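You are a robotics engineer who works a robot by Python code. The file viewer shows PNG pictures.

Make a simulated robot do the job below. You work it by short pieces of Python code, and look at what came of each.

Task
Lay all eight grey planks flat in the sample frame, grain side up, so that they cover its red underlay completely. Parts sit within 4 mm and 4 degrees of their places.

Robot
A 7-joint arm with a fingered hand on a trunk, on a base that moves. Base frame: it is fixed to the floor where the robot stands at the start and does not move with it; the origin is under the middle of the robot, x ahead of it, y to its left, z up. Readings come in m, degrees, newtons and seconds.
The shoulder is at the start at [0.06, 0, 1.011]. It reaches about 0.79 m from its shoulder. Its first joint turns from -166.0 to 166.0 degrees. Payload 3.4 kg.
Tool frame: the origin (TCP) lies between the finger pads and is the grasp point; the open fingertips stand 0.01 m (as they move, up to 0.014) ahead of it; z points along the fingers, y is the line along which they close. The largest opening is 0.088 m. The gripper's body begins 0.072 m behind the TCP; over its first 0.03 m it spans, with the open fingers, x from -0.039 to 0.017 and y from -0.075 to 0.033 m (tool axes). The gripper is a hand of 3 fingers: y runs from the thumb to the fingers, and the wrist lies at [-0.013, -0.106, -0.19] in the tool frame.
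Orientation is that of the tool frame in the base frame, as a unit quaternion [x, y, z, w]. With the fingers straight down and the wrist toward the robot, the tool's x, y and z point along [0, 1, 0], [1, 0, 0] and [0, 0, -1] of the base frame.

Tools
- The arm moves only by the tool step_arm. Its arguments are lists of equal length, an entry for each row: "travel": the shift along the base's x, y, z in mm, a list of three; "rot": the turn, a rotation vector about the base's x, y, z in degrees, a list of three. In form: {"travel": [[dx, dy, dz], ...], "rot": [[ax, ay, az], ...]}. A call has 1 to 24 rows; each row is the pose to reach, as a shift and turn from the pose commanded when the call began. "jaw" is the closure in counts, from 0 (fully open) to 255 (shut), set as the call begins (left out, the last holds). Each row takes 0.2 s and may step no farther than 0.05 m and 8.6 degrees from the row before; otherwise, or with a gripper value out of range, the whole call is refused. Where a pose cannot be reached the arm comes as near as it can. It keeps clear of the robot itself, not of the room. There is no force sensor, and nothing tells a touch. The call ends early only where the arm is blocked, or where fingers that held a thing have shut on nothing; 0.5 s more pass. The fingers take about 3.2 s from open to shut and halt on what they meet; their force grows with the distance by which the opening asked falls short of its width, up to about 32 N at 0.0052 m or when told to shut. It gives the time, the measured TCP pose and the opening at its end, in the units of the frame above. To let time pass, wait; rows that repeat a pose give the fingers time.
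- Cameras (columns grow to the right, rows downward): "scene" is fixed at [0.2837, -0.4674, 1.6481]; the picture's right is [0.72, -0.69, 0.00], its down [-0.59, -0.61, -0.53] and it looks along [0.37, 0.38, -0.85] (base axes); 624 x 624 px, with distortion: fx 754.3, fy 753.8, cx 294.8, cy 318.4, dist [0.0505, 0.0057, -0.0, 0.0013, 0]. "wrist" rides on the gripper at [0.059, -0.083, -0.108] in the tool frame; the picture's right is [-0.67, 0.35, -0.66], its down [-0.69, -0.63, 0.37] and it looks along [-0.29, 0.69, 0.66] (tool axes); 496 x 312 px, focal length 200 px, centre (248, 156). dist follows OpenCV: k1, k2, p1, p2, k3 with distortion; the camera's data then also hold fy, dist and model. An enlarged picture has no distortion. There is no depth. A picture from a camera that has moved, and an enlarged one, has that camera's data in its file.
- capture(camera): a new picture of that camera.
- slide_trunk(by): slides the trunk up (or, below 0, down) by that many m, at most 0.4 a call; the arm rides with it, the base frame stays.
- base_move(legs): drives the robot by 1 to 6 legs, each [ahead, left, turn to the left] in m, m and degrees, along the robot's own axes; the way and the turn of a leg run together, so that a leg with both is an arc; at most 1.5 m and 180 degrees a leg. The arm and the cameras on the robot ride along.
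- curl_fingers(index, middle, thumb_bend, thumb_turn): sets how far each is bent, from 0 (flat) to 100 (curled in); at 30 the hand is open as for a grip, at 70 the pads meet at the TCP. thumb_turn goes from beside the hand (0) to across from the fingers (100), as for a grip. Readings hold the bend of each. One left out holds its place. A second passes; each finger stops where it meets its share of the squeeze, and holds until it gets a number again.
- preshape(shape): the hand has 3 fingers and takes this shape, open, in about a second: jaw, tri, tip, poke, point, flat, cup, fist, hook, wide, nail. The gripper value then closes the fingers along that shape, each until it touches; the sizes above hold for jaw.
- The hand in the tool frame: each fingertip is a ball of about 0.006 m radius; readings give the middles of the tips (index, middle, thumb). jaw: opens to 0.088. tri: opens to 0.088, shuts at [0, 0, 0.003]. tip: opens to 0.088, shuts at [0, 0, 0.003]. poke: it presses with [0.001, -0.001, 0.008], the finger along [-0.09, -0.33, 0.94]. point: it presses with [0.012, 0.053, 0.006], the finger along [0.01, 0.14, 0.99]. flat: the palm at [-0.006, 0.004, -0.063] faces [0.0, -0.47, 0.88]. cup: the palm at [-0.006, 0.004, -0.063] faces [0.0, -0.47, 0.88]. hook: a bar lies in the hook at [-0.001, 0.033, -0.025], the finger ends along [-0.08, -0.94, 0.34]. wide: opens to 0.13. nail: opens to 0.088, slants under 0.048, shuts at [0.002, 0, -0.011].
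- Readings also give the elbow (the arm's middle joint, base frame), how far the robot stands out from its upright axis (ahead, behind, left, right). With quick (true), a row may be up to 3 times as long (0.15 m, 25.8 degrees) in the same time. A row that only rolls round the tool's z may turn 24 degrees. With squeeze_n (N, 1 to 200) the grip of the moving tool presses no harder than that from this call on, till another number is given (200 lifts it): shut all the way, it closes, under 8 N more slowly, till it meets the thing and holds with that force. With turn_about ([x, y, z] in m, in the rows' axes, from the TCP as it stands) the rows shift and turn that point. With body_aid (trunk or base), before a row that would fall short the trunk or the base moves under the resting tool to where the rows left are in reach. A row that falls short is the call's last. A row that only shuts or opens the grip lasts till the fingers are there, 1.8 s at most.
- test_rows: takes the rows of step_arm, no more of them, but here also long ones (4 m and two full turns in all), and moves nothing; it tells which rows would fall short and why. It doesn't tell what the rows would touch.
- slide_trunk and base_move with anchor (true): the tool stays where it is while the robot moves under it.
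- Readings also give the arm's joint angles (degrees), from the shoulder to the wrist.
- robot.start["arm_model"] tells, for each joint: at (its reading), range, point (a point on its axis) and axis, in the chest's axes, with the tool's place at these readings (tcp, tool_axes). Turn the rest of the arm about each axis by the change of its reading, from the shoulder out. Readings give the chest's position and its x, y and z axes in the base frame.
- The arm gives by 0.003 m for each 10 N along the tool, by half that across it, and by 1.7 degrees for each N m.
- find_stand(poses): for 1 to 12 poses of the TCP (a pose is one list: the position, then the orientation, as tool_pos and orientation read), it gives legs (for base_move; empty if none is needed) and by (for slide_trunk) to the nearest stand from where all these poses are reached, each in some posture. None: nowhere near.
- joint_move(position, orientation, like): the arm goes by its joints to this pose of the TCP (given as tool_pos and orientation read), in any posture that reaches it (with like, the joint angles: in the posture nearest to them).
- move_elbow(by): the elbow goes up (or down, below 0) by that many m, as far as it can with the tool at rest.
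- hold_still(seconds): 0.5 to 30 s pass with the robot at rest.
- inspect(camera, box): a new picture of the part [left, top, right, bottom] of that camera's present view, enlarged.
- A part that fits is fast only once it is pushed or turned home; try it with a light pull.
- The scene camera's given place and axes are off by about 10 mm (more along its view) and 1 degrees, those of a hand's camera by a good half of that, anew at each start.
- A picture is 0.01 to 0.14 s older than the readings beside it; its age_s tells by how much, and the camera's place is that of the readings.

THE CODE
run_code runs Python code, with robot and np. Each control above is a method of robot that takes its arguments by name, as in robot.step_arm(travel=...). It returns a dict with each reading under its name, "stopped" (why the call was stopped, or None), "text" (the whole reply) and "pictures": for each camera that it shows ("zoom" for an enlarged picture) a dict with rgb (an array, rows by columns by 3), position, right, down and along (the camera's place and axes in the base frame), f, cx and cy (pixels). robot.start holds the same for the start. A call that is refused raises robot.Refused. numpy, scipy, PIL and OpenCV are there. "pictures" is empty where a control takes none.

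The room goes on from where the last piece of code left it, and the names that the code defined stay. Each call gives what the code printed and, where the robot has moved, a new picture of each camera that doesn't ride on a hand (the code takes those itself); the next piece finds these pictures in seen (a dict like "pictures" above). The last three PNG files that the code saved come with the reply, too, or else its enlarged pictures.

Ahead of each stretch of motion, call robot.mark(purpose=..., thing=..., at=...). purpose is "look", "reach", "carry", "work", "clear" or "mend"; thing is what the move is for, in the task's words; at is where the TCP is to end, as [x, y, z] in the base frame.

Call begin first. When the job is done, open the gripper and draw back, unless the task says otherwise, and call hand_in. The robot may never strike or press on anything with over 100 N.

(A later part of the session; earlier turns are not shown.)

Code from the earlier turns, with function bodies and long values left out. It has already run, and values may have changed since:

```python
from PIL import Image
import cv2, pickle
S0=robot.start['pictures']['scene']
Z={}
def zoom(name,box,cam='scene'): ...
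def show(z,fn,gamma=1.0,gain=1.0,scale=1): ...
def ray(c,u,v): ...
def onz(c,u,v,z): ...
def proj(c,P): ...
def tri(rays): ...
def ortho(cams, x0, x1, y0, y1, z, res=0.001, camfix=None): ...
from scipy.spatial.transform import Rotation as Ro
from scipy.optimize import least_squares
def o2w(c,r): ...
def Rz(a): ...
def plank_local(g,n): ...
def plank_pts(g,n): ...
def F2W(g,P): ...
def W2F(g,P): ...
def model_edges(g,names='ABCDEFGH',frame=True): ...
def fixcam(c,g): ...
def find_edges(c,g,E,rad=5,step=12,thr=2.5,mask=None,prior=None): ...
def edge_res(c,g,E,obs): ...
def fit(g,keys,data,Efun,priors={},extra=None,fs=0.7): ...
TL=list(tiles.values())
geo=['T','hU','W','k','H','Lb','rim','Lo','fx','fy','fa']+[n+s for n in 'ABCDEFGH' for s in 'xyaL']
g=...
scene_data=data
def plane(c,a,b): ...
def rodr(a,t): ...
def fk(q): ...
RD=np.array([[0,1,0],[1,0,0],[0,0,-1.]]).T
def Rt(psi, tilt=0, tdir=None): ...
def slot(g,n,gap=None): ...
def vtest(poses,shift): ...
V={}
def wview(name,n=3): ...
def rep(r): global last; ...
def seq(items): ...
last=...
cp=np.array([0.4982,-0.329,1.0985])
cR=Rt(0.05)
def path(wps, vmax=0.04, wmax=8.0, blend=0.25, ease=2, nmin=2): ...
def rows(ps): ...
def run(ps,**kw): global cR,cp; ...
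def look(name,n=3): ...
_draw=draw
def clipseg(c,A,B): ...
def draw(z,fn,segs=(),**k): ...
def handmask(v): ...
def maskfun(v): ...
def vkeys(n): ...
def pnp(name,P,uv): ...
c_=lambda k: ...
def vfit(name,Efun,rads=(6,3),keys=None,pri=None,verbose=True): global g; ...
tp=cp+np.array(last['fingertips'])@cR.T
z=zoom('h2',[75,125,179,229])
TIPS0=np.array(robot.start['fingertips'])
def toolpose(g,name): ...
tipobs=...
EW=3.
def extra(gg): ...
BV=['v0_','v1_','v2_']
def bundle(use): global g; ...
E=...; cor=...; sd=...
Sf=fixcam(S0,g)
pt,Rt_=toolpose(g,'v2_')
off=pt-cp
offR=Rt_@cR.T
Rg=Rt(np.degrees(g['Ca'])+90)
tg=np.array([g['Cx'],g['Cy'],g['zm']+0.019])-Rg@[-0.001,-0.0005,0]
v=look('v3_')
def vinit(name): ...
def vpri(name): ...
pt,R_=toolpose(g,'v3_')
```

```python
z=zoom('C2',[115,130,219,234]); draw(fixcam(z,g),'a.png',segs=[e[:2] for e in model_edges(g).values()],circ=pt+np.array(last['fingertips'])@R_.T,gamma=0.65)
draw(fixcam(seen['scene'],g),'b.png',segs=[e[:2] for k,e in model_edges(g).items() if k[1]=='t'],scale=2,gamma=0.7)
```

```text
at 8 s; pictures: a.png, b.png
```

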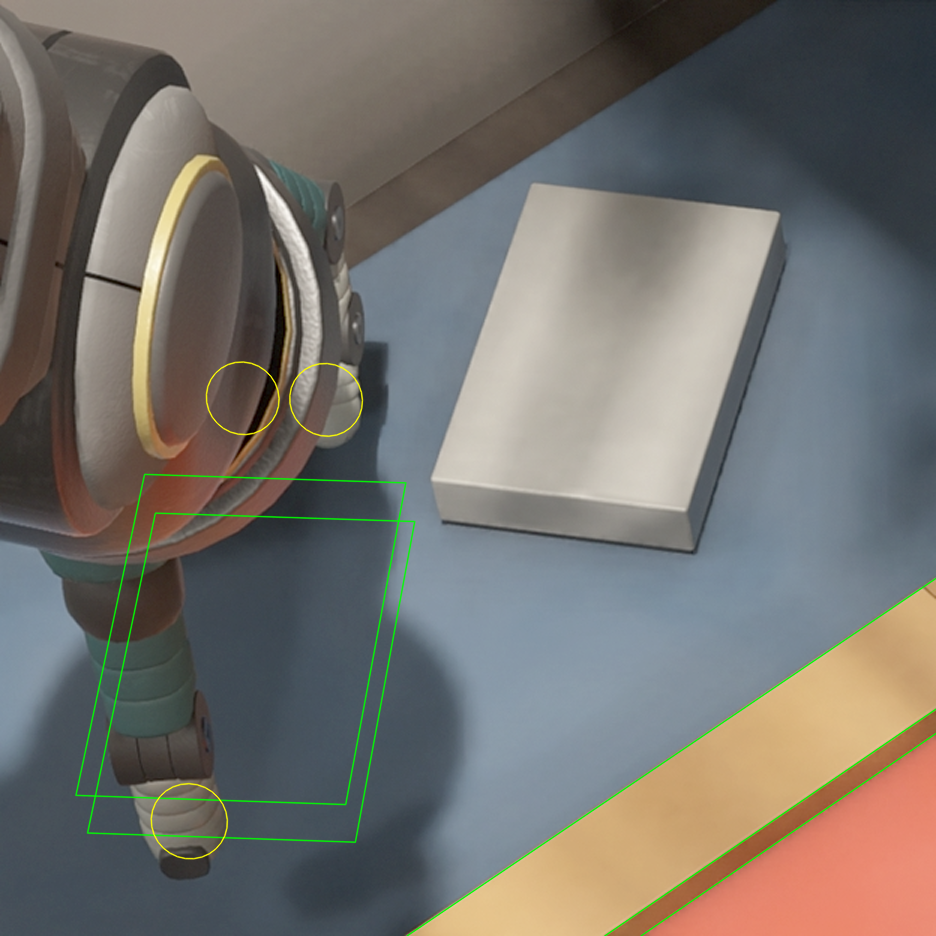

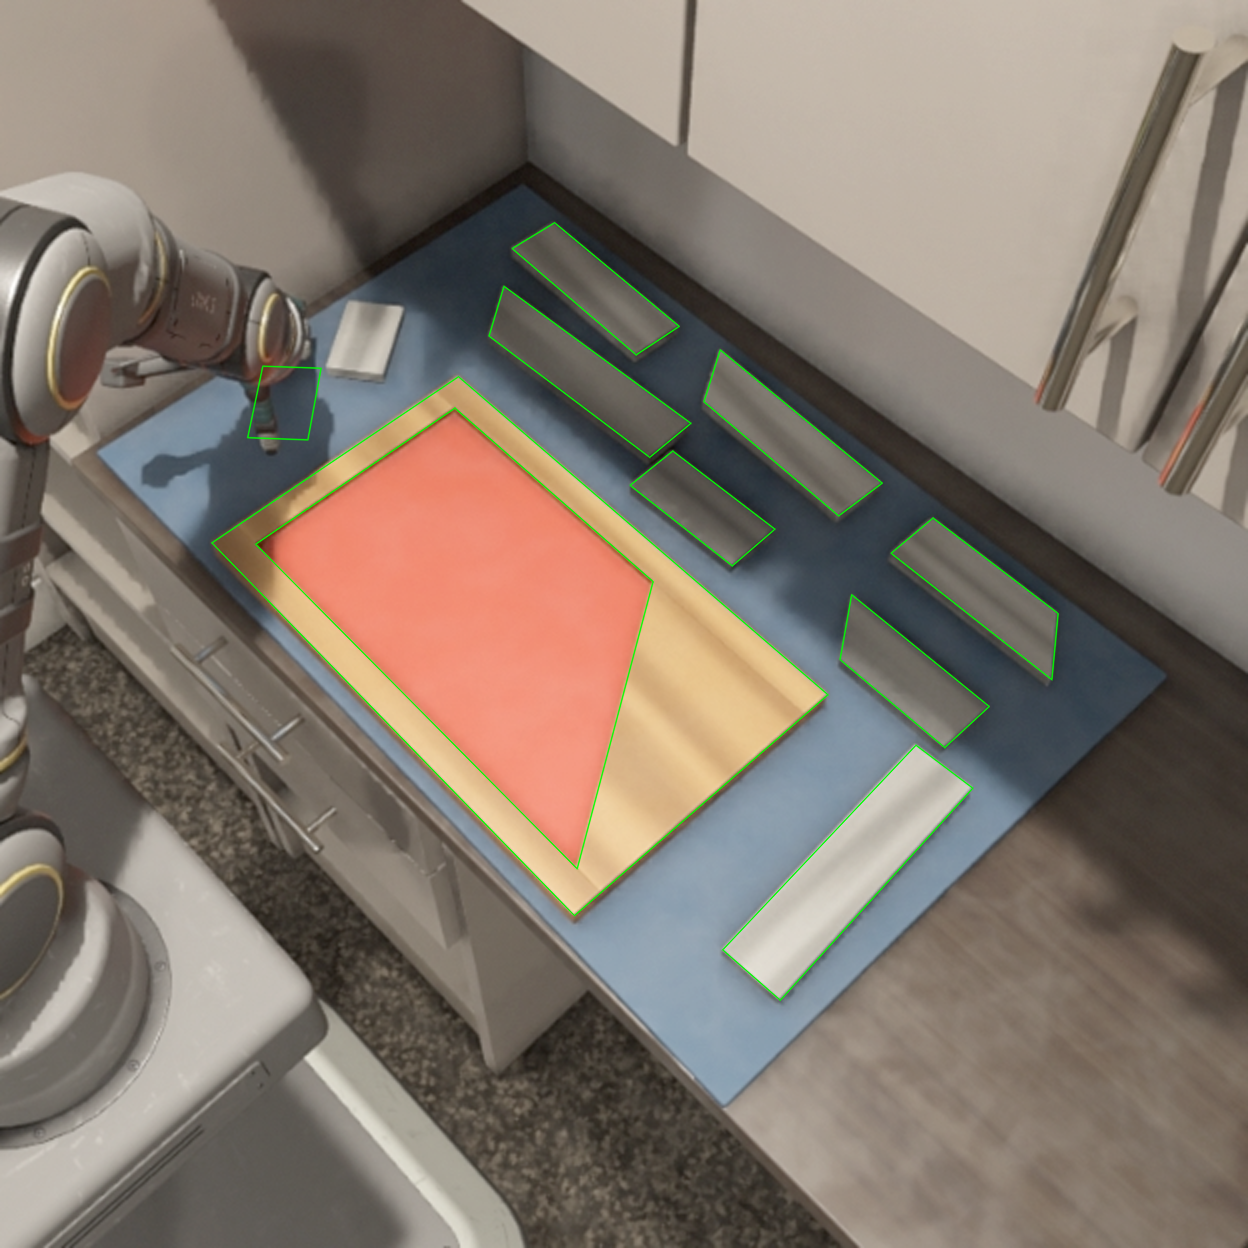

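```python
zc=fixcam(Z['C2'],g); P=np.array([onz(zc,u/1.5,v_/1.5,g['zm']+g['T']) for u,v_ in [(781,212),(688,510),(432,479),(532,184)]])
b=(P[0]+P[3]-P[1]-P[2])/2; g['Cx'],g['Cy']=P.mean(0)[:2]; g['Ca']=np.arctan2(-b[0],b[1])
def szooms(P,name):
    uv=proj(fixcam(S0,g),P); lo,hi=uv.min(0)-8,uv.max(0)+8
    if (hi-lo).max()<=104: cs=[(lo+hi)/2]
    else:
        a,b=(uv[0]+uv[3])/2,(uv[1]+uv[2])/2; cs=[a*0.78+b*0.22,a*0.22+b*0.78]
    return [zoom(name+str(i),[int(c[0])-52,int(c[1])-52,int(c[0])+52,int(c[1])+52]) for i,c in enumerate(cs)]
def sfit(n,rads=(6,3),only=None,zs=None):
    global g
    zs=zs or szooms(plank_pts(g,n),'s'+n); old=np.array([g[n+k] for k in 'xya'])
    Ef=lambda gg:{k:e for k,e in model_edges(gg,n,False).items() if only is None or k[1:] in only}
    for rad in rads:
        data=[d for d in [(c,find_edges(c,g,Ef(g),rad,step=8,thr=2)) for c in zs] if d[1]]
        g,sd,s=fit(g,[n+k for k in 'xya'],data,Ef,fs=max(0.7,rad/4))
    d=s.x-old; print('sfit',n,s.x[:2].round(4),np.degrees(s.x[2]).round(2),'change',(d[:2]*1000).round(2),np.degrees(d[2]).round(2),'n',len(s.fun),'rms',np.sqrt(np.mean(s.fun**2)).round(2))
    return zs
C_old={k:None for k in ()}
sfit('C')
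scene_data=[(c,{k:q for k,q in o.items() if k[0]!='C'}) for c,o in scene_data]
vinit('v3_'); vfit('v3_',lambda gg:model_edges(gg,'AG'),rads=(7,4,3),pri=vpri('v3_'))
pt,R_=toolpose(g,'v3_'); print('true-cmd',(pt-cp)*1000,Ro.from_matrix(R_@cR.T).as_rotvec(degrees=True))
off=(off+pt-cp)/2; offR=Ro.from_matrix([offR,R_@cR.T]).mean().as_matrix()
Rg=Rt(np.degrees(g['Ca'])+90)
tg=np.array([g['Cx'],g['Cy'],g['zm']+0.016])-Rg@[-0.001,0.0,0]
robot.mark(purpose='reach',thing='shortest grey plank',at=[float(tg[0]),float(tg[1]),0.786])
run(path([(cp+[0.008,0,0.022],cR),(tg-off+[0,0,0.026],offR.T@Rg),(tg-off,offR.T@Rg)],vmax=0.022,blend=0.4))
v=look('v4_');vinit('v4_'); vfit('v4_',model_edges,rads=(7,4,3),pri=vpri('v4_'))
pt,R_=toolpose(g,'v4_'); print('true-cmd',(pt-cp)*1000,Ro.from_matrix(R_@cR.T).as_rotvec(degrees=True))
print('C in tool',(plank_pts(g,'C')-pt)@R_*1000)
draw(fixcam(v['full'],g),'a.png',segs=[e[:2] for e in model_edges(g).values()],scale=2.5,circ=pt+np.array(last['fingertips'])@R_.T)
```

```text
sfit C [0.7266 0.2281] -53.52 change [-0.14  0.1 ] -0.05 n 134 rms 0.54
v3_ n 132 rms 0.52 x [ 1.   0.8 -0.7 -0.6 -2.   0.7] sd [0.27 0.33 0.17 0.62 0.54 0.66]
true-cmd [ 1.7939 -0.0449  1.628 ] [-0.0866 -0.0187  0.086 ]
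t 10.4 stopped None pos [0.7257, 0.2297, 0.7886] rot [36.77  0.31  0.15] w 0.0793 
 q [-23.8, 44.9, 8.3, 89.9, -2.4, 8.9, -6.4] elbow [0.445, 0.0156, 1.1694] chest [0.1974, -0.0726, 1.0099] 
 tips [[0.0053, 0.0455, 0.0039], [-0.0091, 0.0448, 0.0028], [-0.0004, -0.0458, 0.0033]]
 read-cmd mm [1.4 1.  0.1] deg [0.04 0.24 0.4 ]
v4_ n 164 rms 0.67 x [ 0.4 -0.8 -1.1 -0.1 -1.3 -2. ] sd [0.13 0.08 0.12 0.61 0.53 0.63]
true-cmd [ 1.7973  0.1463 -1.0524] [0.0335 0.164  0.2897]
C in tool [[-23.1905  34.5352   4.3102]
 [-22.9857 -34.7622   4.4279]
 [ 21.2491 -34.631    4.6257]
 [ 21.0443  34.6663   4.508 ]]
at 10 s; pictures: scene, a.png
```

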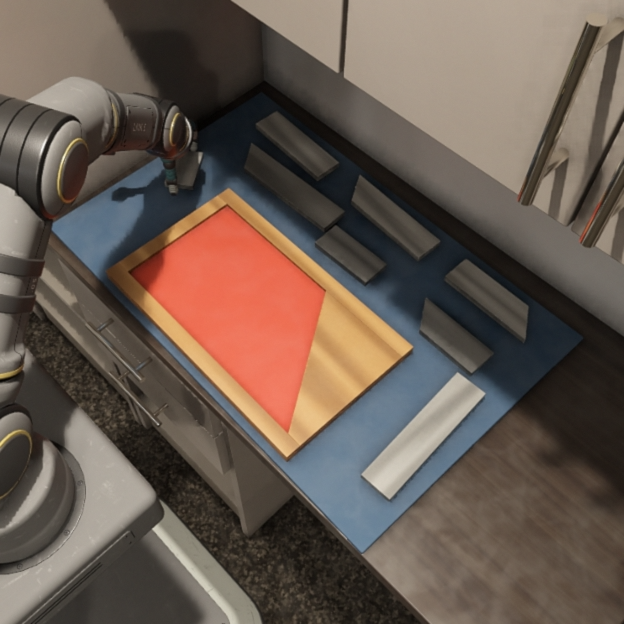

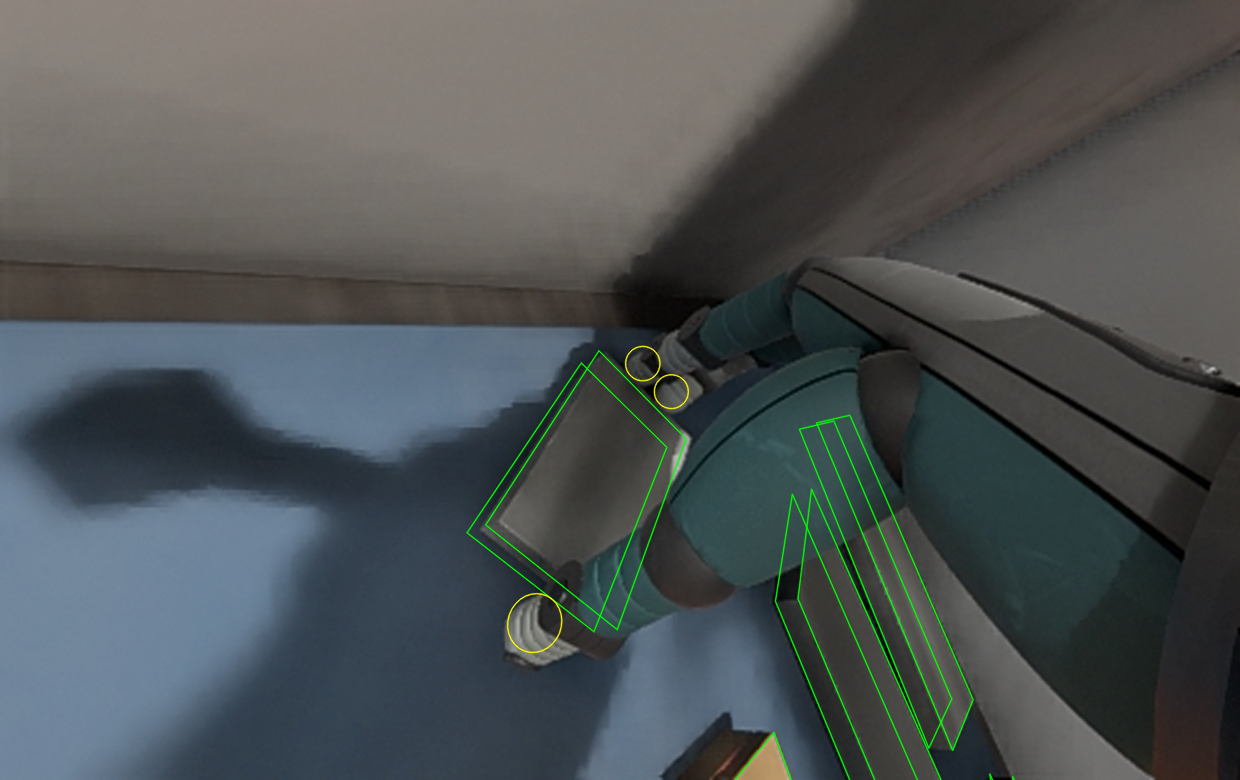

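```python
for n,v in V.items():
    for c in (v['tiles'][0],v['tiles'][-1],v['full']):
        print(n,(np.array(c['position'])-c['tp'])@c['tR']*1000,np.array(c['along'])@c['tR'],c['age_s'])
```

```text
v0_ [  59.6167  -82.5158 -108.    ] [-0.2864  0.6937  0.6609] 0.054
v0_ [  59.6167  -82.5158 -108.    ] [-0.2864  0.6937  0.6609] 0.054
v0_ [  59.6167  -82.5158 -108.    ] [-0.2864  0.6937  0.6609] 0.054
v1_ [  60.6371  -83.7288 -108.6   ] [-0.2867  0.6949  0.6595] 0.022
v1_ [  60.6371  -83.7288 -108.6   ] [-0.2867  0.6949  0.6595] 0.022
v1_ [  60.6371  -83.7288 -108.6   ] [-0.2867  0.6949  0.6595] 0.022
v2_ [  59.3846  -84.3747 -109.1444] [-0.2845  0.6945  0.6609] 0.052
v2_ [  59.3846  -84.3747 -109.1444] [-0.2845  0.6945  0.6609] 0.052
v2_ [  59.3846  -84.3747 -109.1444] [-0.2845  0.6945  0.6609] 0.052
v3_ [  58.7555  -82.5037 -106.8538] [-0.2849  0.6927  0.6627] 0.053
v3_ [  58.7555  -82.5037 -106.8538] [-0.2849  0.6927  0.6627] 0.053
v3_ [  58.7555  -82.5037 -106.8538] [-0.2849  0.6927  0.6627] 0.053
v4_ [  58.77    -84.5152 -107.9595] [-0.288   0.6945  0.6593] 0.054
v4_ [  58.77    -84.5152 -107.9595] [-0.288   0.6945  0.6593] 0.054
v4_ [  58.77    -84.5152 -107.9595] [-0.288   0.6945  0.6593] 0.054
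at 10 s; pictures: none, as the robot has not moved
```

```python
camR=lambda c:Ro.from_matrix(np.array([c['right'],c['down'],c['along']]).T).as_matrix()
MR=Ro.from_matrix([v['full']['tR'].T@camR(v['full']) for v in V.values()]).mean().as_matrix()
MP=np.array([0.0593,-0.0833,-0.1081]); print(MR.T)
def settool(v):
    for c in v['tiles']+[v['full']]:
        c['tR']=camR(c)@MR.T; c['tp']=np.array(c['position'])-c['tR']@MP
for n,v in V.items():
    settool(v); c=v['full']; rd=v['rd']
    pf,Rf,_,_=fk(np.array(rd['joint angles'])); CA=np.array(rd['chest axes']).T
    if 'cp' in v: print(n,'cam-cmd',(c['tp']-v['cp'])*1000,Ro.from_matrix(c['tR']@v['cR'].T).as_rotvec(degrees=True),'fk-cmd',(CA@pf+rd['chest position']-v['cp'])*1000)
    else: print(c['tp'],Ro.from_matrix(c['tR']@RD.T).as_rotvec(degrees=True))
def look(name,n=3):
    v=wview(name,n); settool(v); v['cp']=cp.copy();v['cR']=cR.copy(); g.update({k:0. for k in vkeys(name)})
    c=v['full'];print(name,'cam-cmd',((c['tp']-cp)*1000).round(2),Ro.from_matrix(c['tR']@cR.T).as_rotvec(degrees=True).round(2))
    return v
for k in ('wf','wt'): Z[k].update(tp=V['v0_']['full']['tp'],tR=V['v0_']['full']['tR'],vid='v0_')
# the plank's old place is kept as 'K' for the earlier pictures
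g.update(Kx=0.64189,Ky=0.22032,Ka=np.radians(-46.82),KL=g['CL']); geo+=['Kx','Ky','Ka','KL']
_me=model_edges
def model_edges(g,names='ABCDEFGHK',frame=True): return _me(g,names,frame)
E=model_edges(g,'ABDEFGHK'); scene_data=[d for d in [(c,find_edges(c,g,E,3.5)) for c in TL] if d[1]]+[(Z['C2'],find_edges(Z['C2'],g,model_edges(g,'C',False),3))]
for n in BV: V[n]['data']=[(c,{('K'+k[1:] if k[0]=='C' else k):q for k,q in o.items()}) for c,o in V[n]['data']]
for n in BV: g.update({k:0. for k in vkeys(n)})
sd=bundle(BV)
for n in ('v3_','v4_'): g.update({k:0. for k in vkeys(n)})
def pr(sd,ks=None):
    for k in ks or sd: print(k,round(np.degrees(g[k]),2) if k[-1] in 'a345' else round(g[k]*1000,2),end=' | ')
    print()
pr(sd)
v=V['v4_'];pt,R_=toolpose(g,'v4_')
draw(fixcam(v['full'],g),'a.png',segs=[e[:2] for e in model_edges(g,'ACG').values()],scale=2.5,circ=pt+np.array(last['fingertips'])@R_.T)
draw(fixcam(v['tiles'][4],g),'b.png',segs=[e[:2] for e in model_edges(g,'ACG').values()],scale=2,circ=pt+np.array(last['fingertips'])@R_.T,gamma=0.6)
```

```text
[[-0.6703  0.3477 -0.6556]
 [-0.6847 -0.6304  0.3657]
 [-0.2861  0.694   0.6607]]
[ 0.2999 -0.2547  1.099 ] [0.0068 0.017  0.0497]
v1_ cam-cmd [-0.1973  0.3649 -0.6565] [-0.0175 -0.086   0.086 ] fk-cmd [-0.0123 -0.215   0.6865]
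v2_ cam-cmd [ 1.5197 -0.0236  1.4065] [-0.1928 -0.1434  0.295 ] fk-cmd [2.4765 0.0914 0.1454]
v3_ cam-cmd [ 1.4667 -0.7168  0.8653] [-0.1095  0.2358  0.0928] fk-cmd [2.0247 0.8518 1.4228]
v4_ cam-cmd [ 0.989  -0.3684  0.1278] [0.042  0.1375 0.302 ] fk-cmd [ 1.743   0.0484 -0.4079]
rms 0.36302619043413287 9
T 9.68 | hU 10.48 | W 44.27 | k 666.86 | H 180.75 | Lb 331.2 | rim 21.51 | Lo 373.8 | fx 545.45 | fy 128.8 | fa -1.34 | Ax 889.32 | Ay 145.34 | Aa -3.35 | AL 149.42 | Bx 794.52 | By -62.39 | Ba 0.67 | BL 99.24 | Cx 726.9 | Cy 229.03 | Ca -53.47 | CL 69.27 | Dx 661.36 | Dy -316.22 | Da -87.64 | DL 189.16 | Ex 884.55 | Ey -59.64 | Ea 176.65 | EL 154.19 | Fx 880.28 | Fy -244.48 | Fa -1.3 | FL 124.15 | Gx 819.72 | Gy 87.82 | Ga -178.51 | GL 184.31 | Hx 790.14 | Hy -252.15 | Ha 178.71 | HL 104.7 | Kx 642.21 | Ky 221.33 | Ka -46.78 | KL 69.36 | zm 772.93 | hF 16.08 | s0 8.85 | s3 0.11 | w0 -4.64 | w3 -0.04 | c0 0.37 | v0_0 0.31 | v0_3 0.01 | v1_0 -0.04 | v1_3 -0.0 | v2_0 -0.45 | v2_3 0.05 | s1 -6.62 | s4 0.32 | w1 0.89 | w4 0.53 | c1 0.12 | v0_1 0.12 | v0_4 -0.02 | v1_1 -0.29 | v1_4 0.04 | v2_1 0.22 | v2_4 0.06 | s2 -1.44 | s5 -0.04 | w2 5.0 | w5 0.3 | c2 0.32 | v0_2 -0.04 | v0_5 0.01 | v1_2 0.57 | v1_5 -0.01 | v2_2 -0.6 | v2_5 -0.05 |
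at 10 s; pictures: a.png, b.png
```

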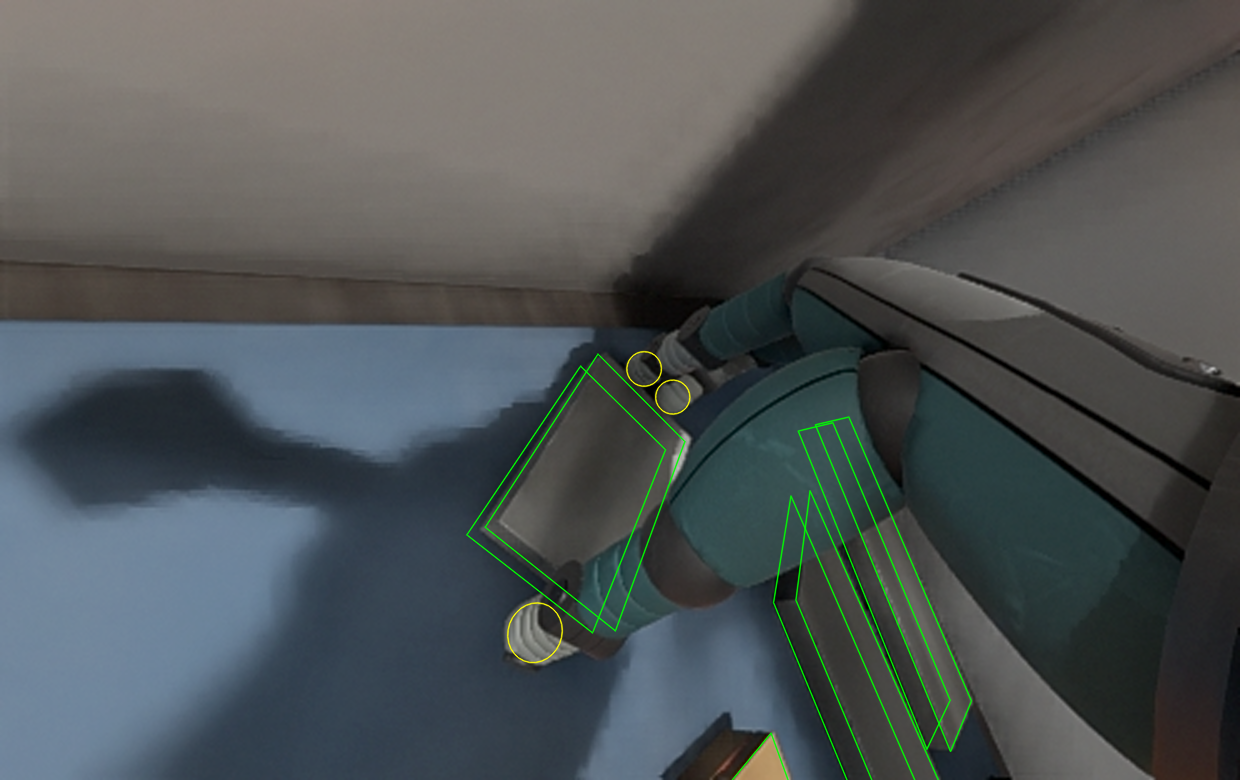

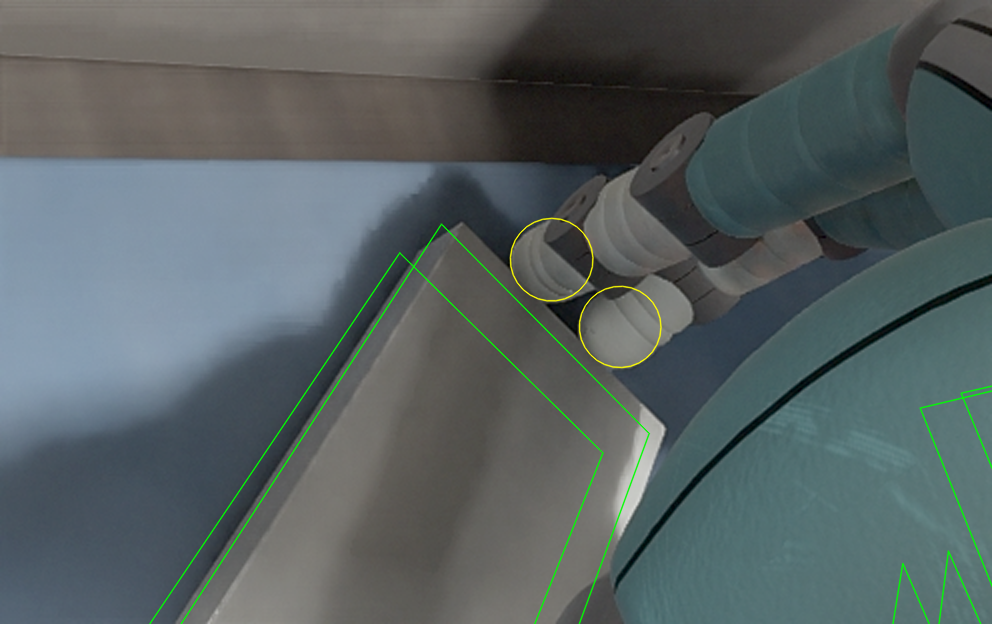

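```python
c4=fixcam(V['v4_']['tiles'][4],g); zt=g['zm']+g['T']
a=onz(c4,462/2,223/2,zt);b=onz(c4,666/2,429/2,zt);c=onz(fixcam(V['v4_']['full'],g),499/2.5,520/2.5,zt);P=plank_pts(g,'C');print((a-P[3])*1000,(b-P[0])*1000,(c-P[2])*1000)
d=(a-P[3]+b-P[0]+c-P[2])/3; g['Cx']+=d[0];g['Cy']+=d[1]
def vpri(name): return {k:(0,0.0007/EW if i<3 else 0.0015/EW) for i,k in enumerate(vkeys(name))}
vfit('v4_',lambda gg:model_edges(gg,'ACG'),rads=(5,3),keys=vkeys('v4_')+['Cx','Cy','Ca'],pri=vpri('v4_'))
pt,R_=toolpose(g,'v4_'); print('C in tool',(plank_pts(g,'C')-pt)@R_*1000)
z=zoom('C3',[125,120,229,224]); draw(fixcam(z,g),'a.png',segs=[e[:2] for e in model_edges(g,'C').values()],circ=pt+np.array(last['fingertips'])@R_.T,gamma=0.6)
draw(fixcam(v['tiles'][4],g),'b.png',segs=[e[:2] for e in model_edges(g,'ACG').values()],scale=2,circ=pt+np.array(last['fingertips'])@R_.T,gamma=0.6)
```

```text
[ 4.119  -0.1967  0.    ] [ 4.3949 -0.2623  0.    ] [4.1257 0.1986 0.    ]
v4_ n 184 rms 0.46 x [  -0.4    0.1   -0.8    0.4    0.4   -0.   730.   228.9 -934.3] sd [0.16 0.12 0.12 0.47 0.43 0.48 0.14 0.13 2.57]
C in tool [[-24.9815  38.9683   5.0888]
 [-24.7454 -30.3038   5.1804]
 [ 19.5287 -30.1526   5.395 ]
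 [ 19.2926  39.1195   5.3034]]
at 10 s; pictures: a.png, b.png
```

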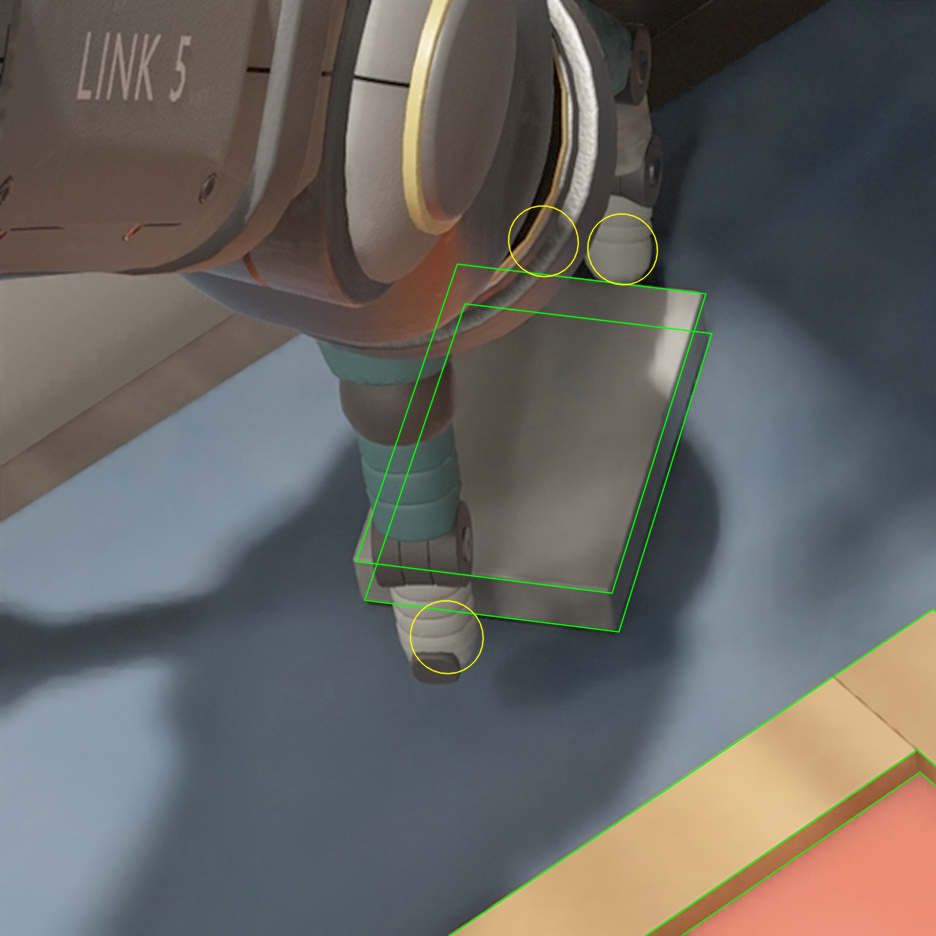

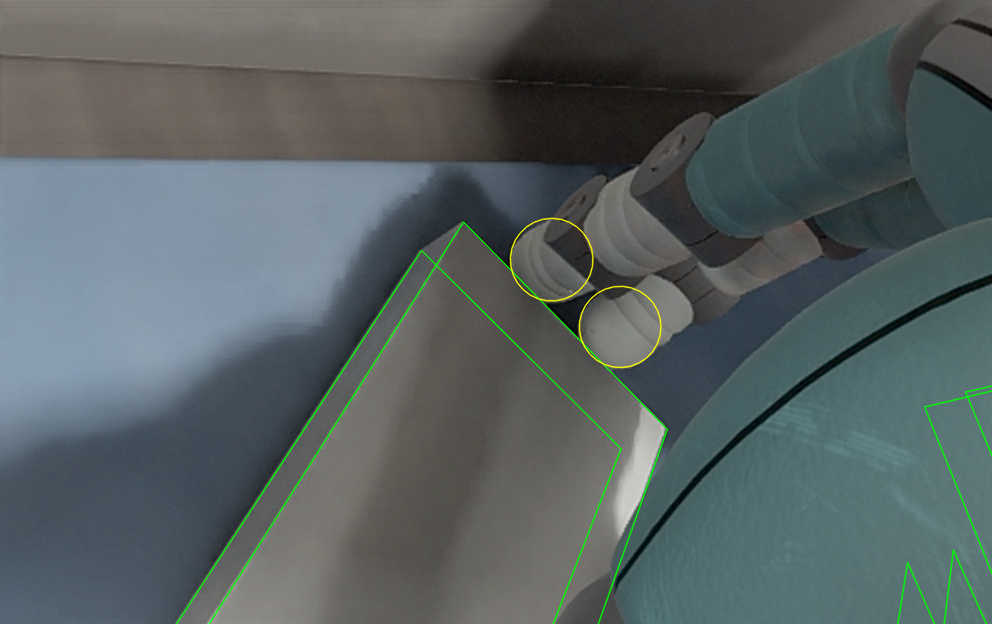

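```python
def to_cmd(name,p,R):
    # commanded pose that brings the true tool (as measured in that view) to p,R
    pt,R_=toolpose(g,name); v=V[name]
    return p-(pt-v['cp']), (R_@v['cR'].T).T@R
Rg=Rt(np.degrees(g['Ca'])+90); tg=np.array([g['Cx'],g['Cy'],g['zm']+g['T']])-Rg@[-0.001,0.0,0.0022]
run(path([to_cmd('v4_',tg,Rg)]))
run([(cp,cR)],jaw=255,squeeze_n=8)
v=look('v5_')
vfit('v5_',lambda gg:model_edges(gg,'ACG'),rads=(8,5,3),keys=vkeys('v5_')+['Cx','Cy','Ca'],pri=vpri('v5_'))
pt,R_=toolpose(g,'v5_'); print('C in tool',(plank_pts(g,'C')-pt)@R_*1000)
draw(fixcam(v['full'],g),'a.png',segs=[e[:2] for e in model_edges(g,'ACG').values()],scale=2.5,circ=pt+np.array(last['fingertips'])@R_.T,gamma=0.6)
```

```text
t 11.1 stopped None pos [0.7296, 0.23, 0.786] rot [36.   -0.1  -0.31] w 0.0793 
 q [-25.6, 45.8, 6.5, 88.5, -2.4, 9.1, -5.3] elbow [0.447, 0.0188, 1.1668] chest [0.1974, -0.0726, 1.0098] 
 tips [[0.0053, 0.0455, 0.0039], [-0.0091, 0.0448, 0.0028], [-0.0004, -0.0458, 0.0033]]
 read-cmd mm [ 0.8 -0.   0.5] deg [-0.24  0.06 -0.17]
t 12.6 stopped None pos [0.7294, 0.2299, 0.786] rot [36.   -0.1  -0.31] w 0.0675 
 q [-25.6, 45.8, 6.4, 88.5, -2.4, 9.1, -5.3] elbow [0.447, 0.0188, 1.1668] chest [0.1974, -0.0726, 1.0099] 
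 tips [[0.0054, 0.0381, 0.0035], [-0.0092, 0.0398, 0.0034], [-0.0004, -0.0389, 0.0026]]
 read-cmd mm [ 0.6 -0.1  0.5] deg [-0.24  0.06 -0.17]
v5_ cam-cmd [ 0.31 -0.12 -0.8 ] [-0.24  0.07 -0.07]
v5_ n 181 rms 0.41 x [   0.1   -0.1    0.6   -0.2   -0.6    0.1  729.2  228.5 -939. ] sd [0.16 0.13 0.12 0.46 0.43 0.47 0.14 0.15 2.29]
C in tool [[-23.0974  33.9128   2.7008]
 [-23.2062 -35.3596   2.8114]
 [ 21.0679 -35.4295   2.5546]
 [ 21.1766  33.8429   2.444 ]]
at 13 s; pictures: scene, a.png
```

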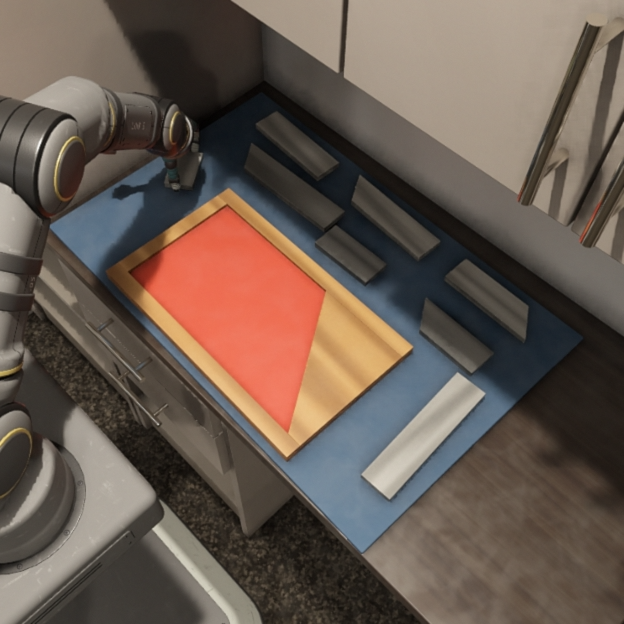

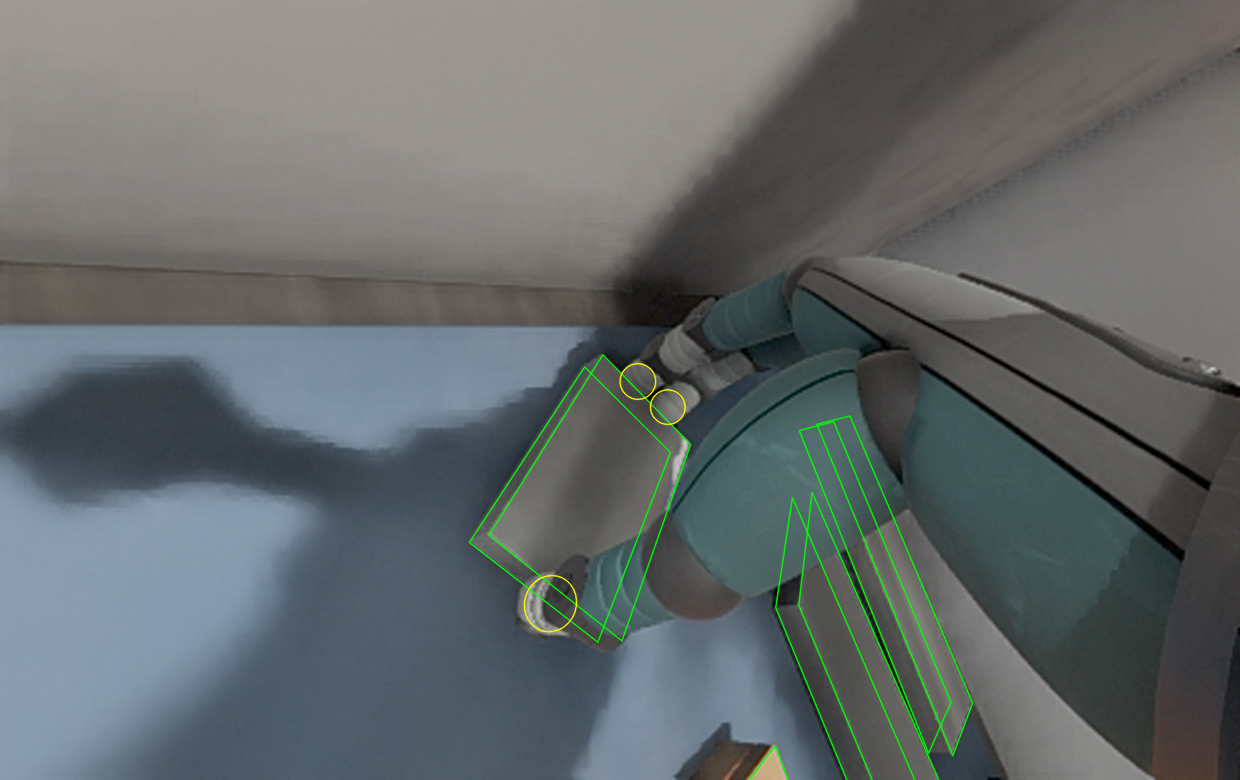

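```python
tp=pt+np.array(last['fingertips'])@R_.T
z=zoom('C4',[150,140,215,205]); draw(fixcam(z,g),'a.png',circ=tp,gamma=0.55)
def wz(name,vn,box):
    z=zoom(name,box,'wrist'); c=V[vn]['full']; z.update(tp=c['tp'],tR=c['tR'],vid=vn); return z
draw(fixcam(wz('x','v5_',[175,205,275,268]),g),'b.png',circ=tp,gamma=0.6,scale=2)
draw(fixcam(wz('y','v5_',[215,125,315,188]),g),'c.png',circ=tp,gamma=0.6,scale=2)
```

```text
at 13 s; pictures: a.png, b.png, c.png
```

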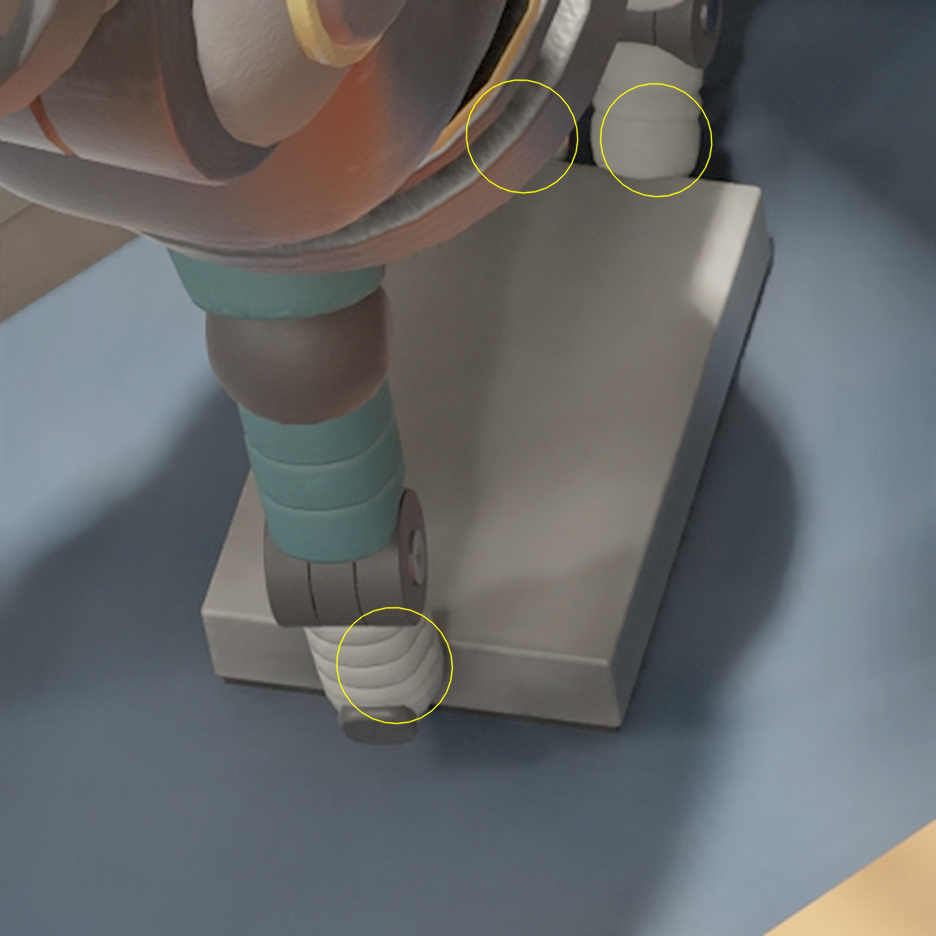

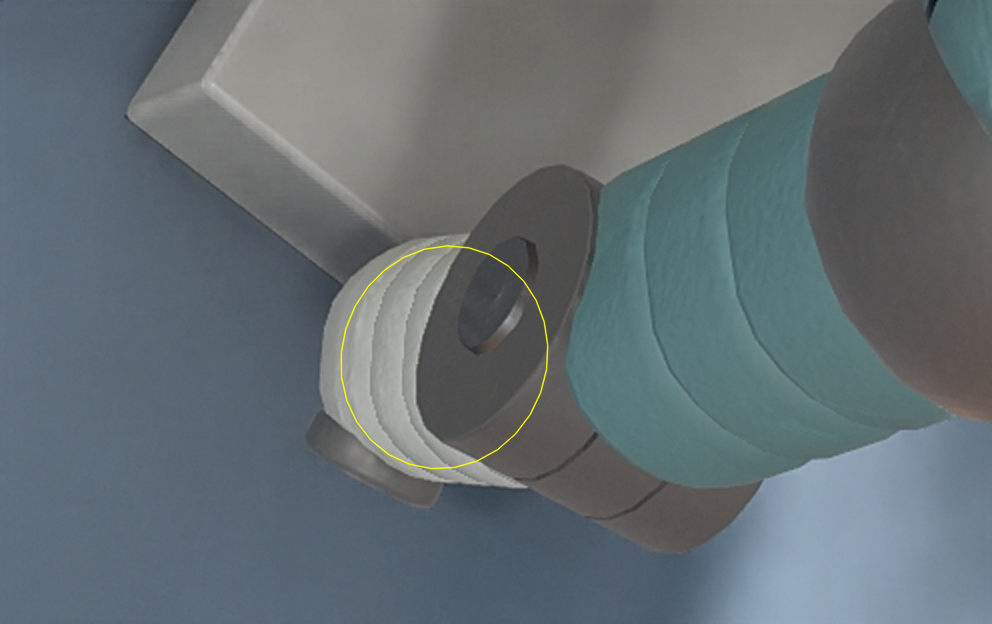

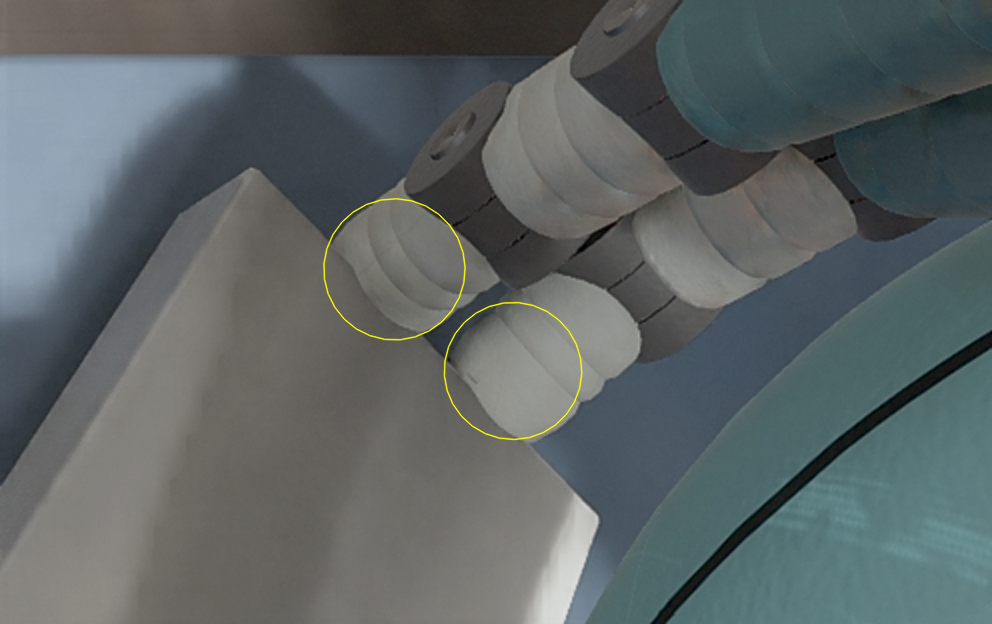

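```python
HK=['h'+str(i) for i in range(6)]
def set_held(n,vn):
    global HN,HR0
    pt,R_=toolpose(g,vn); HN=n; HR0=R_.T@Rz(g[n+'a'])
    g.update(zip(HK,list((np.array([g[n+'x'],g[n+'y'],g['zm']+g['T']])-pt)@R_)+[0,0,0]))
def held_rel(g): return np.array([g[k] for k in HK[:3]]),Ro.from_rotvec([g[k] for k in HK[3:]]).as_matrix()@HR0
def held_pose(g,vn):
    pt,R_=toolpose(g,vn); hp,hR=held_rel(g); return pt+R_@hp,R_@hR
def held_edges(g,vn):
    p,R=held_pose(g,vn); P=plank_local(g,HN)@R.T+p; dz=R[:,2]*g['T']; E={}
    for i in range(4):
        A,B=P[i],P[(i+1)%4]; out=np.cross(R[:,2],B-A); out/=np.linalg.norm(out)
        E[f'{HN}t{i}']=(A,B,None);E[f'{HN}b{i}']=(A-dz,B-dz,out)
    return E
def lay_pose(n,xy,tilt,lift,side='far'):
    # pose of the plank (top middle) whose pivot edge lies where it will when flat at frame xy
    if side=='far': piv=np.array([-g['W']/2,0,-g['T']]); Rl=rodr([0,-1,0],np.radians(tilt))
    else: piv=np.array([0,-g[n+'L']/2,-g['T']]); Rl=rodr([1,0,0],np.radians(tilt))
    q=np.array([xy[0],xy[1],g['hU']+g['T']+lift])+piv-Rl@piv
    return F2W(g,q),Rz(g['fa'])@Rl
def tool_for(p,R):
    hp,hR=held_rel(g); R_=R@hR.T; return p-R_@hp,R_
set_held('C','v5_')
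sC=slot(g,'C');print(sC)
pc,Rc=to_cmd('v5_',*tool_for(*lay_pose('C',sC[:2]+[-0.001,-0.001],2,0.008,'left')))
robot.mark(purpose='carry',thing='shortest grey plank',at=[float(x) for x in pc-[0,0,0.008]])
ps=[(cp+[0,0,z],cR) for z in (0.003,0.010)]
c0=cp.copy(); cp=ps[-1][0]; ps+=path([(c0+[0,-0.004,0.036],cR),(pc+[0,0.004,0.018],Rc),(pc,Rc)],vmax=0.018,wmax=7,blend=0.5); cp=c0
run(ps)
v=look('v6_')
draw(fixcam(v['full'],g),'a.png',segs=[e[:2] for e in {**model_edges(g,'ABG'),**held_edges(g,'v6_')}.values()],scale=2.5,gamma=0.6)
```

```text
[ 0.1579 -0.0354  0.0202]
t 16.3 stopped None pos [0.7014, 0.0871, 0.8067] rot [88.63 -0.48  2.06] w 0.0648 
 q [33.1, 60.6, 56.7, 89.4, -11.4, 43.4, -78.3] elbow [0.4688, -0.1795, 1.1213] chest [0.1975, -0.0732, 1.0098] 
 tips [[0.0052, 0.0376, 0.003], [-0.0092, 0.0398, 0.0034], [-0.0004, -0.0389, 0.0026]]
 read-cmd mm [ 1.4 -2.1  1.5] deg [-0.1  -0.07 -0.  ]
v6_ cam-cmd [ 1.41 -0.98 -0.04] [-0.16 -0.05  0.09]
at 16 s; pictures: scene, a.png
```

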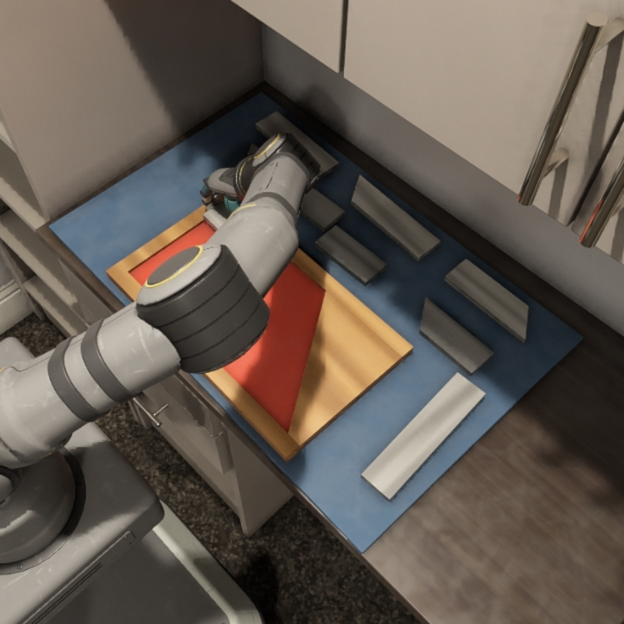

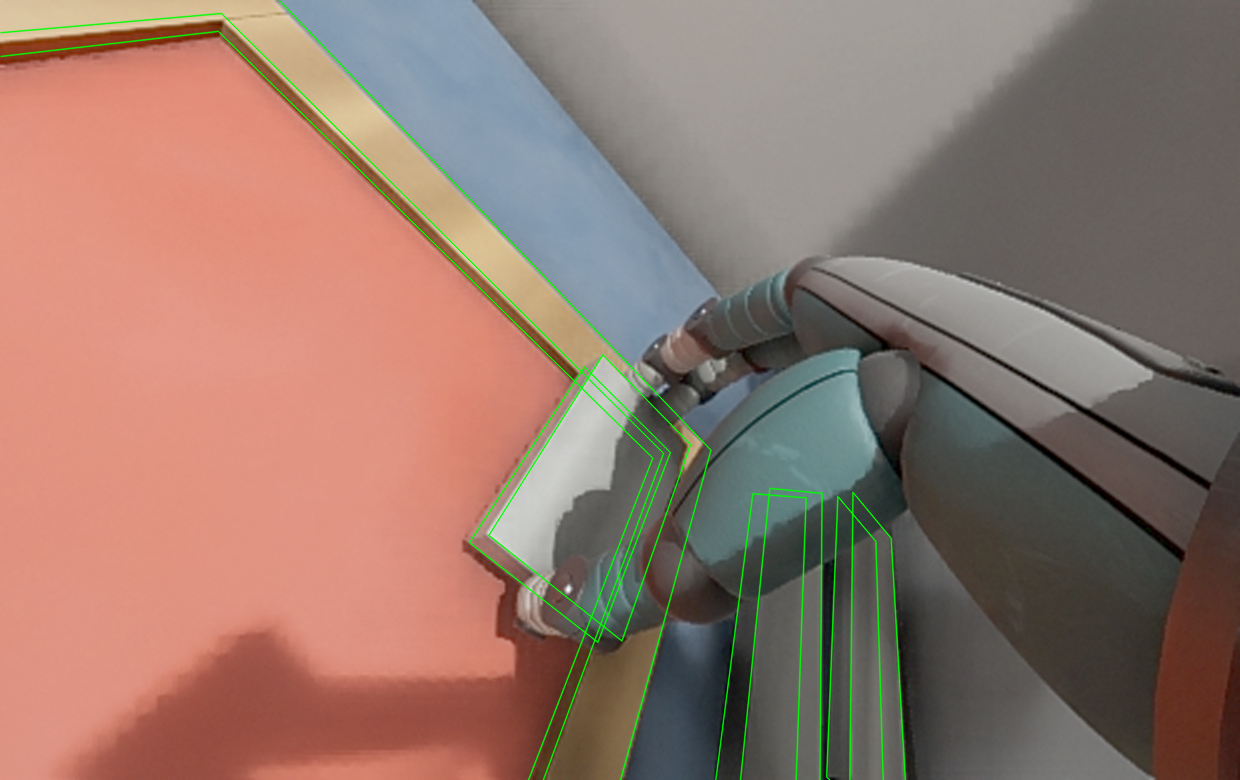

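```python
def prisms(E):
    out={}
    for n in 'ABCDEFGH':
        if n+'t0' in E:
            P=np.array([E[f'{n}t{i}'][0] for i in range(4)]); out[n]=(P,P[0]-E[n+'b0'][0])
    if 'It0' in E:
        for i in range(4): out['I%d'%i]=(np.array([E[f'Ot{i}'][0],E[f'Ot{i}'][1],E[f'It{i}'][1],E[f'It{i}'][0]]),np.array([0,0,0.016]))
    return out
def hits(o,Q,pr_,inf=0.0006):
    P,dz=pr_; up=dz/np.linalg.norm(dz); N=[up,-up];D=[up@P[0]+inf,-up@(P[0]-dz)+inf]
    for i in range(4):
        n=np.cross(up,P[(i+1)%4]-P[i]);n/=np.linalg.norm(n);N.append(n);D.append(n@P[i]+inf)
    N=np.array(N);D=np.array(D); den=(Q-o)@N.T; den[np.abs(den)<1e-12]=1e-12; t=(D-N@o)/den
    t0=np.where(den<0,t,0).max(1); t1=np.where(den>0,t,1).min(1)
    return t0<t1
def visible(c,g,E,obs):
    cf=fixcam(c,g); o=cf['position']; M=np.array([cf['right'],cf['down'],cf['along']]); PR=prisms(E); out={}
    for k,q in obs.items():
        A,B,_=E[k]; d=np.c_[(q-[c['cx'],c['cy']])/c['f'],np.ones(len(q))]@M; e=(B-A)/np.linalg.norm(B-A)
        n=(A-o)-((A-o)@e)*e; Q=o+d*((n@n)/(d@n))[:,None]; Q=A+((Q-A)@e)[:,None]*e
        ok=np.ones(len(q),bool)
        for m,p_ in PR.items():
            if m==k[0] or (m[0]=='I' and k[0] in 'IO'): continue
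            ok&=~hits(o,Q,p_)
        if ok.any(): out[k]=q[ok]
    return out
_fe=find_edges
def find_edges(c,g,E,*a,**k): return visible(c,g,E,_fe(c,g,E,*a,**k))
def resrep(vn,E):
    acc={}
    for c,o in V[vn]['data']:
        for k,q in o.items(): acc.setdefault(k,[]).extend(edge_res(c,g,E,{k:q}))
    print(' '.join(f'{k}:{len(r)}/{np.median(r):.1f}/{np.std(r):.1f}' for k,r in sorted(acc.items())))
def drawobs(vn,E,fn,gamma=0.6,crop=None):
    v=V[vn];F=v['full'];s=3; big=dict(fixcam(F,g)); big.update(f=F['f']*s,cx=F['cx']*s,cy=F['cy']*s); im=np.zeros((312*s,496*s,3),np.uint8)
    U,W_=np.meshgrid(np.arange(496*s)+.5,np.arange(312*s)+.5)
    for c in v['tiles']:
        u=((U-big['cx'])/big['f']*c['f']+c['cx']-.5).astype(np.float32);w_=((W_-big['cy'])/big['f']*c['f']+c['cy']-.5).astype(np.float32)
        m=(u>-2)&(u<497)&(w_>-2)&(w_<313); im[m]=cv2.remap(c['rgb'],u,w_,cv2.INTER_LINEAR,borderMode=cv2.BORDER_REPLICATE)[m]
    big['rgb']=im; big['cx']-=.5;big['cy']-=.5
    a=draw(big,None,segs=[e[:2] for e in E.values() if e[2] is None or e[2]@(big['position']-e[0])>0],scale=1,gamma=gamma)
    for c,o in v.get('data',[]):
        for q in o.values():
            for u,w_ in (q-[c['cx'],c['cy']])/c['f']*big['f']+[big['cx'],big['cy']]: cv2.circle(a,(int(u*16),int(w_*16)),24,(255,0,255),-1,cv2.LINE_AA,4)
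    if crop: a=a[crop[1]:crop[3],crop[0]:crop[2]]
    Image.fromarray(a).save(fn)
Ef=lambda gg:{**model_edges(gg,'ABG'),**held_edges(gg,'v6_')}
vfit('v6_',Ef,rads=(12,7,3),pri=vpri('v6_'))
resrep('v6_',Ef(g)); drawobs('v6_',Ef(g),'a.png')
```

```text
v6_ n 371 rms 0.64 x [-1.5  0.6  0.6  0.1  1.7 -0.4] sd [0.05 0.07 0.03 0.45 0.28 0.39]
Ab2:6/-0.4/0.2 At0:23/-0.3/0.2 At2:21/-0.5/0.3 Cb1:6/-1.3/1.1 Cb2:19/-0.8/1.0 Ct0:1/2.1/0.0 Ct1:6/-1.9/0.3 Ct2:19/0.2/1.0 Ct3:2/0.9/1.4 Gb0:16/0.0/0.2 Gt0:17/0.3/0.4 Gt2:12/-0.5/0.2 Ib0:13/-0.3/0.7 Ib2:14/3.0/0.2 Ib3:47/-0.0/0.1 It0:13/0.7/0.1 It2:21/0.0/0.1 It3:47/0.3/0.1 Ot0:16/-0.2/0.1 Ot3:46/-0.2/0.0
at 16 s; pictures: a.png
```

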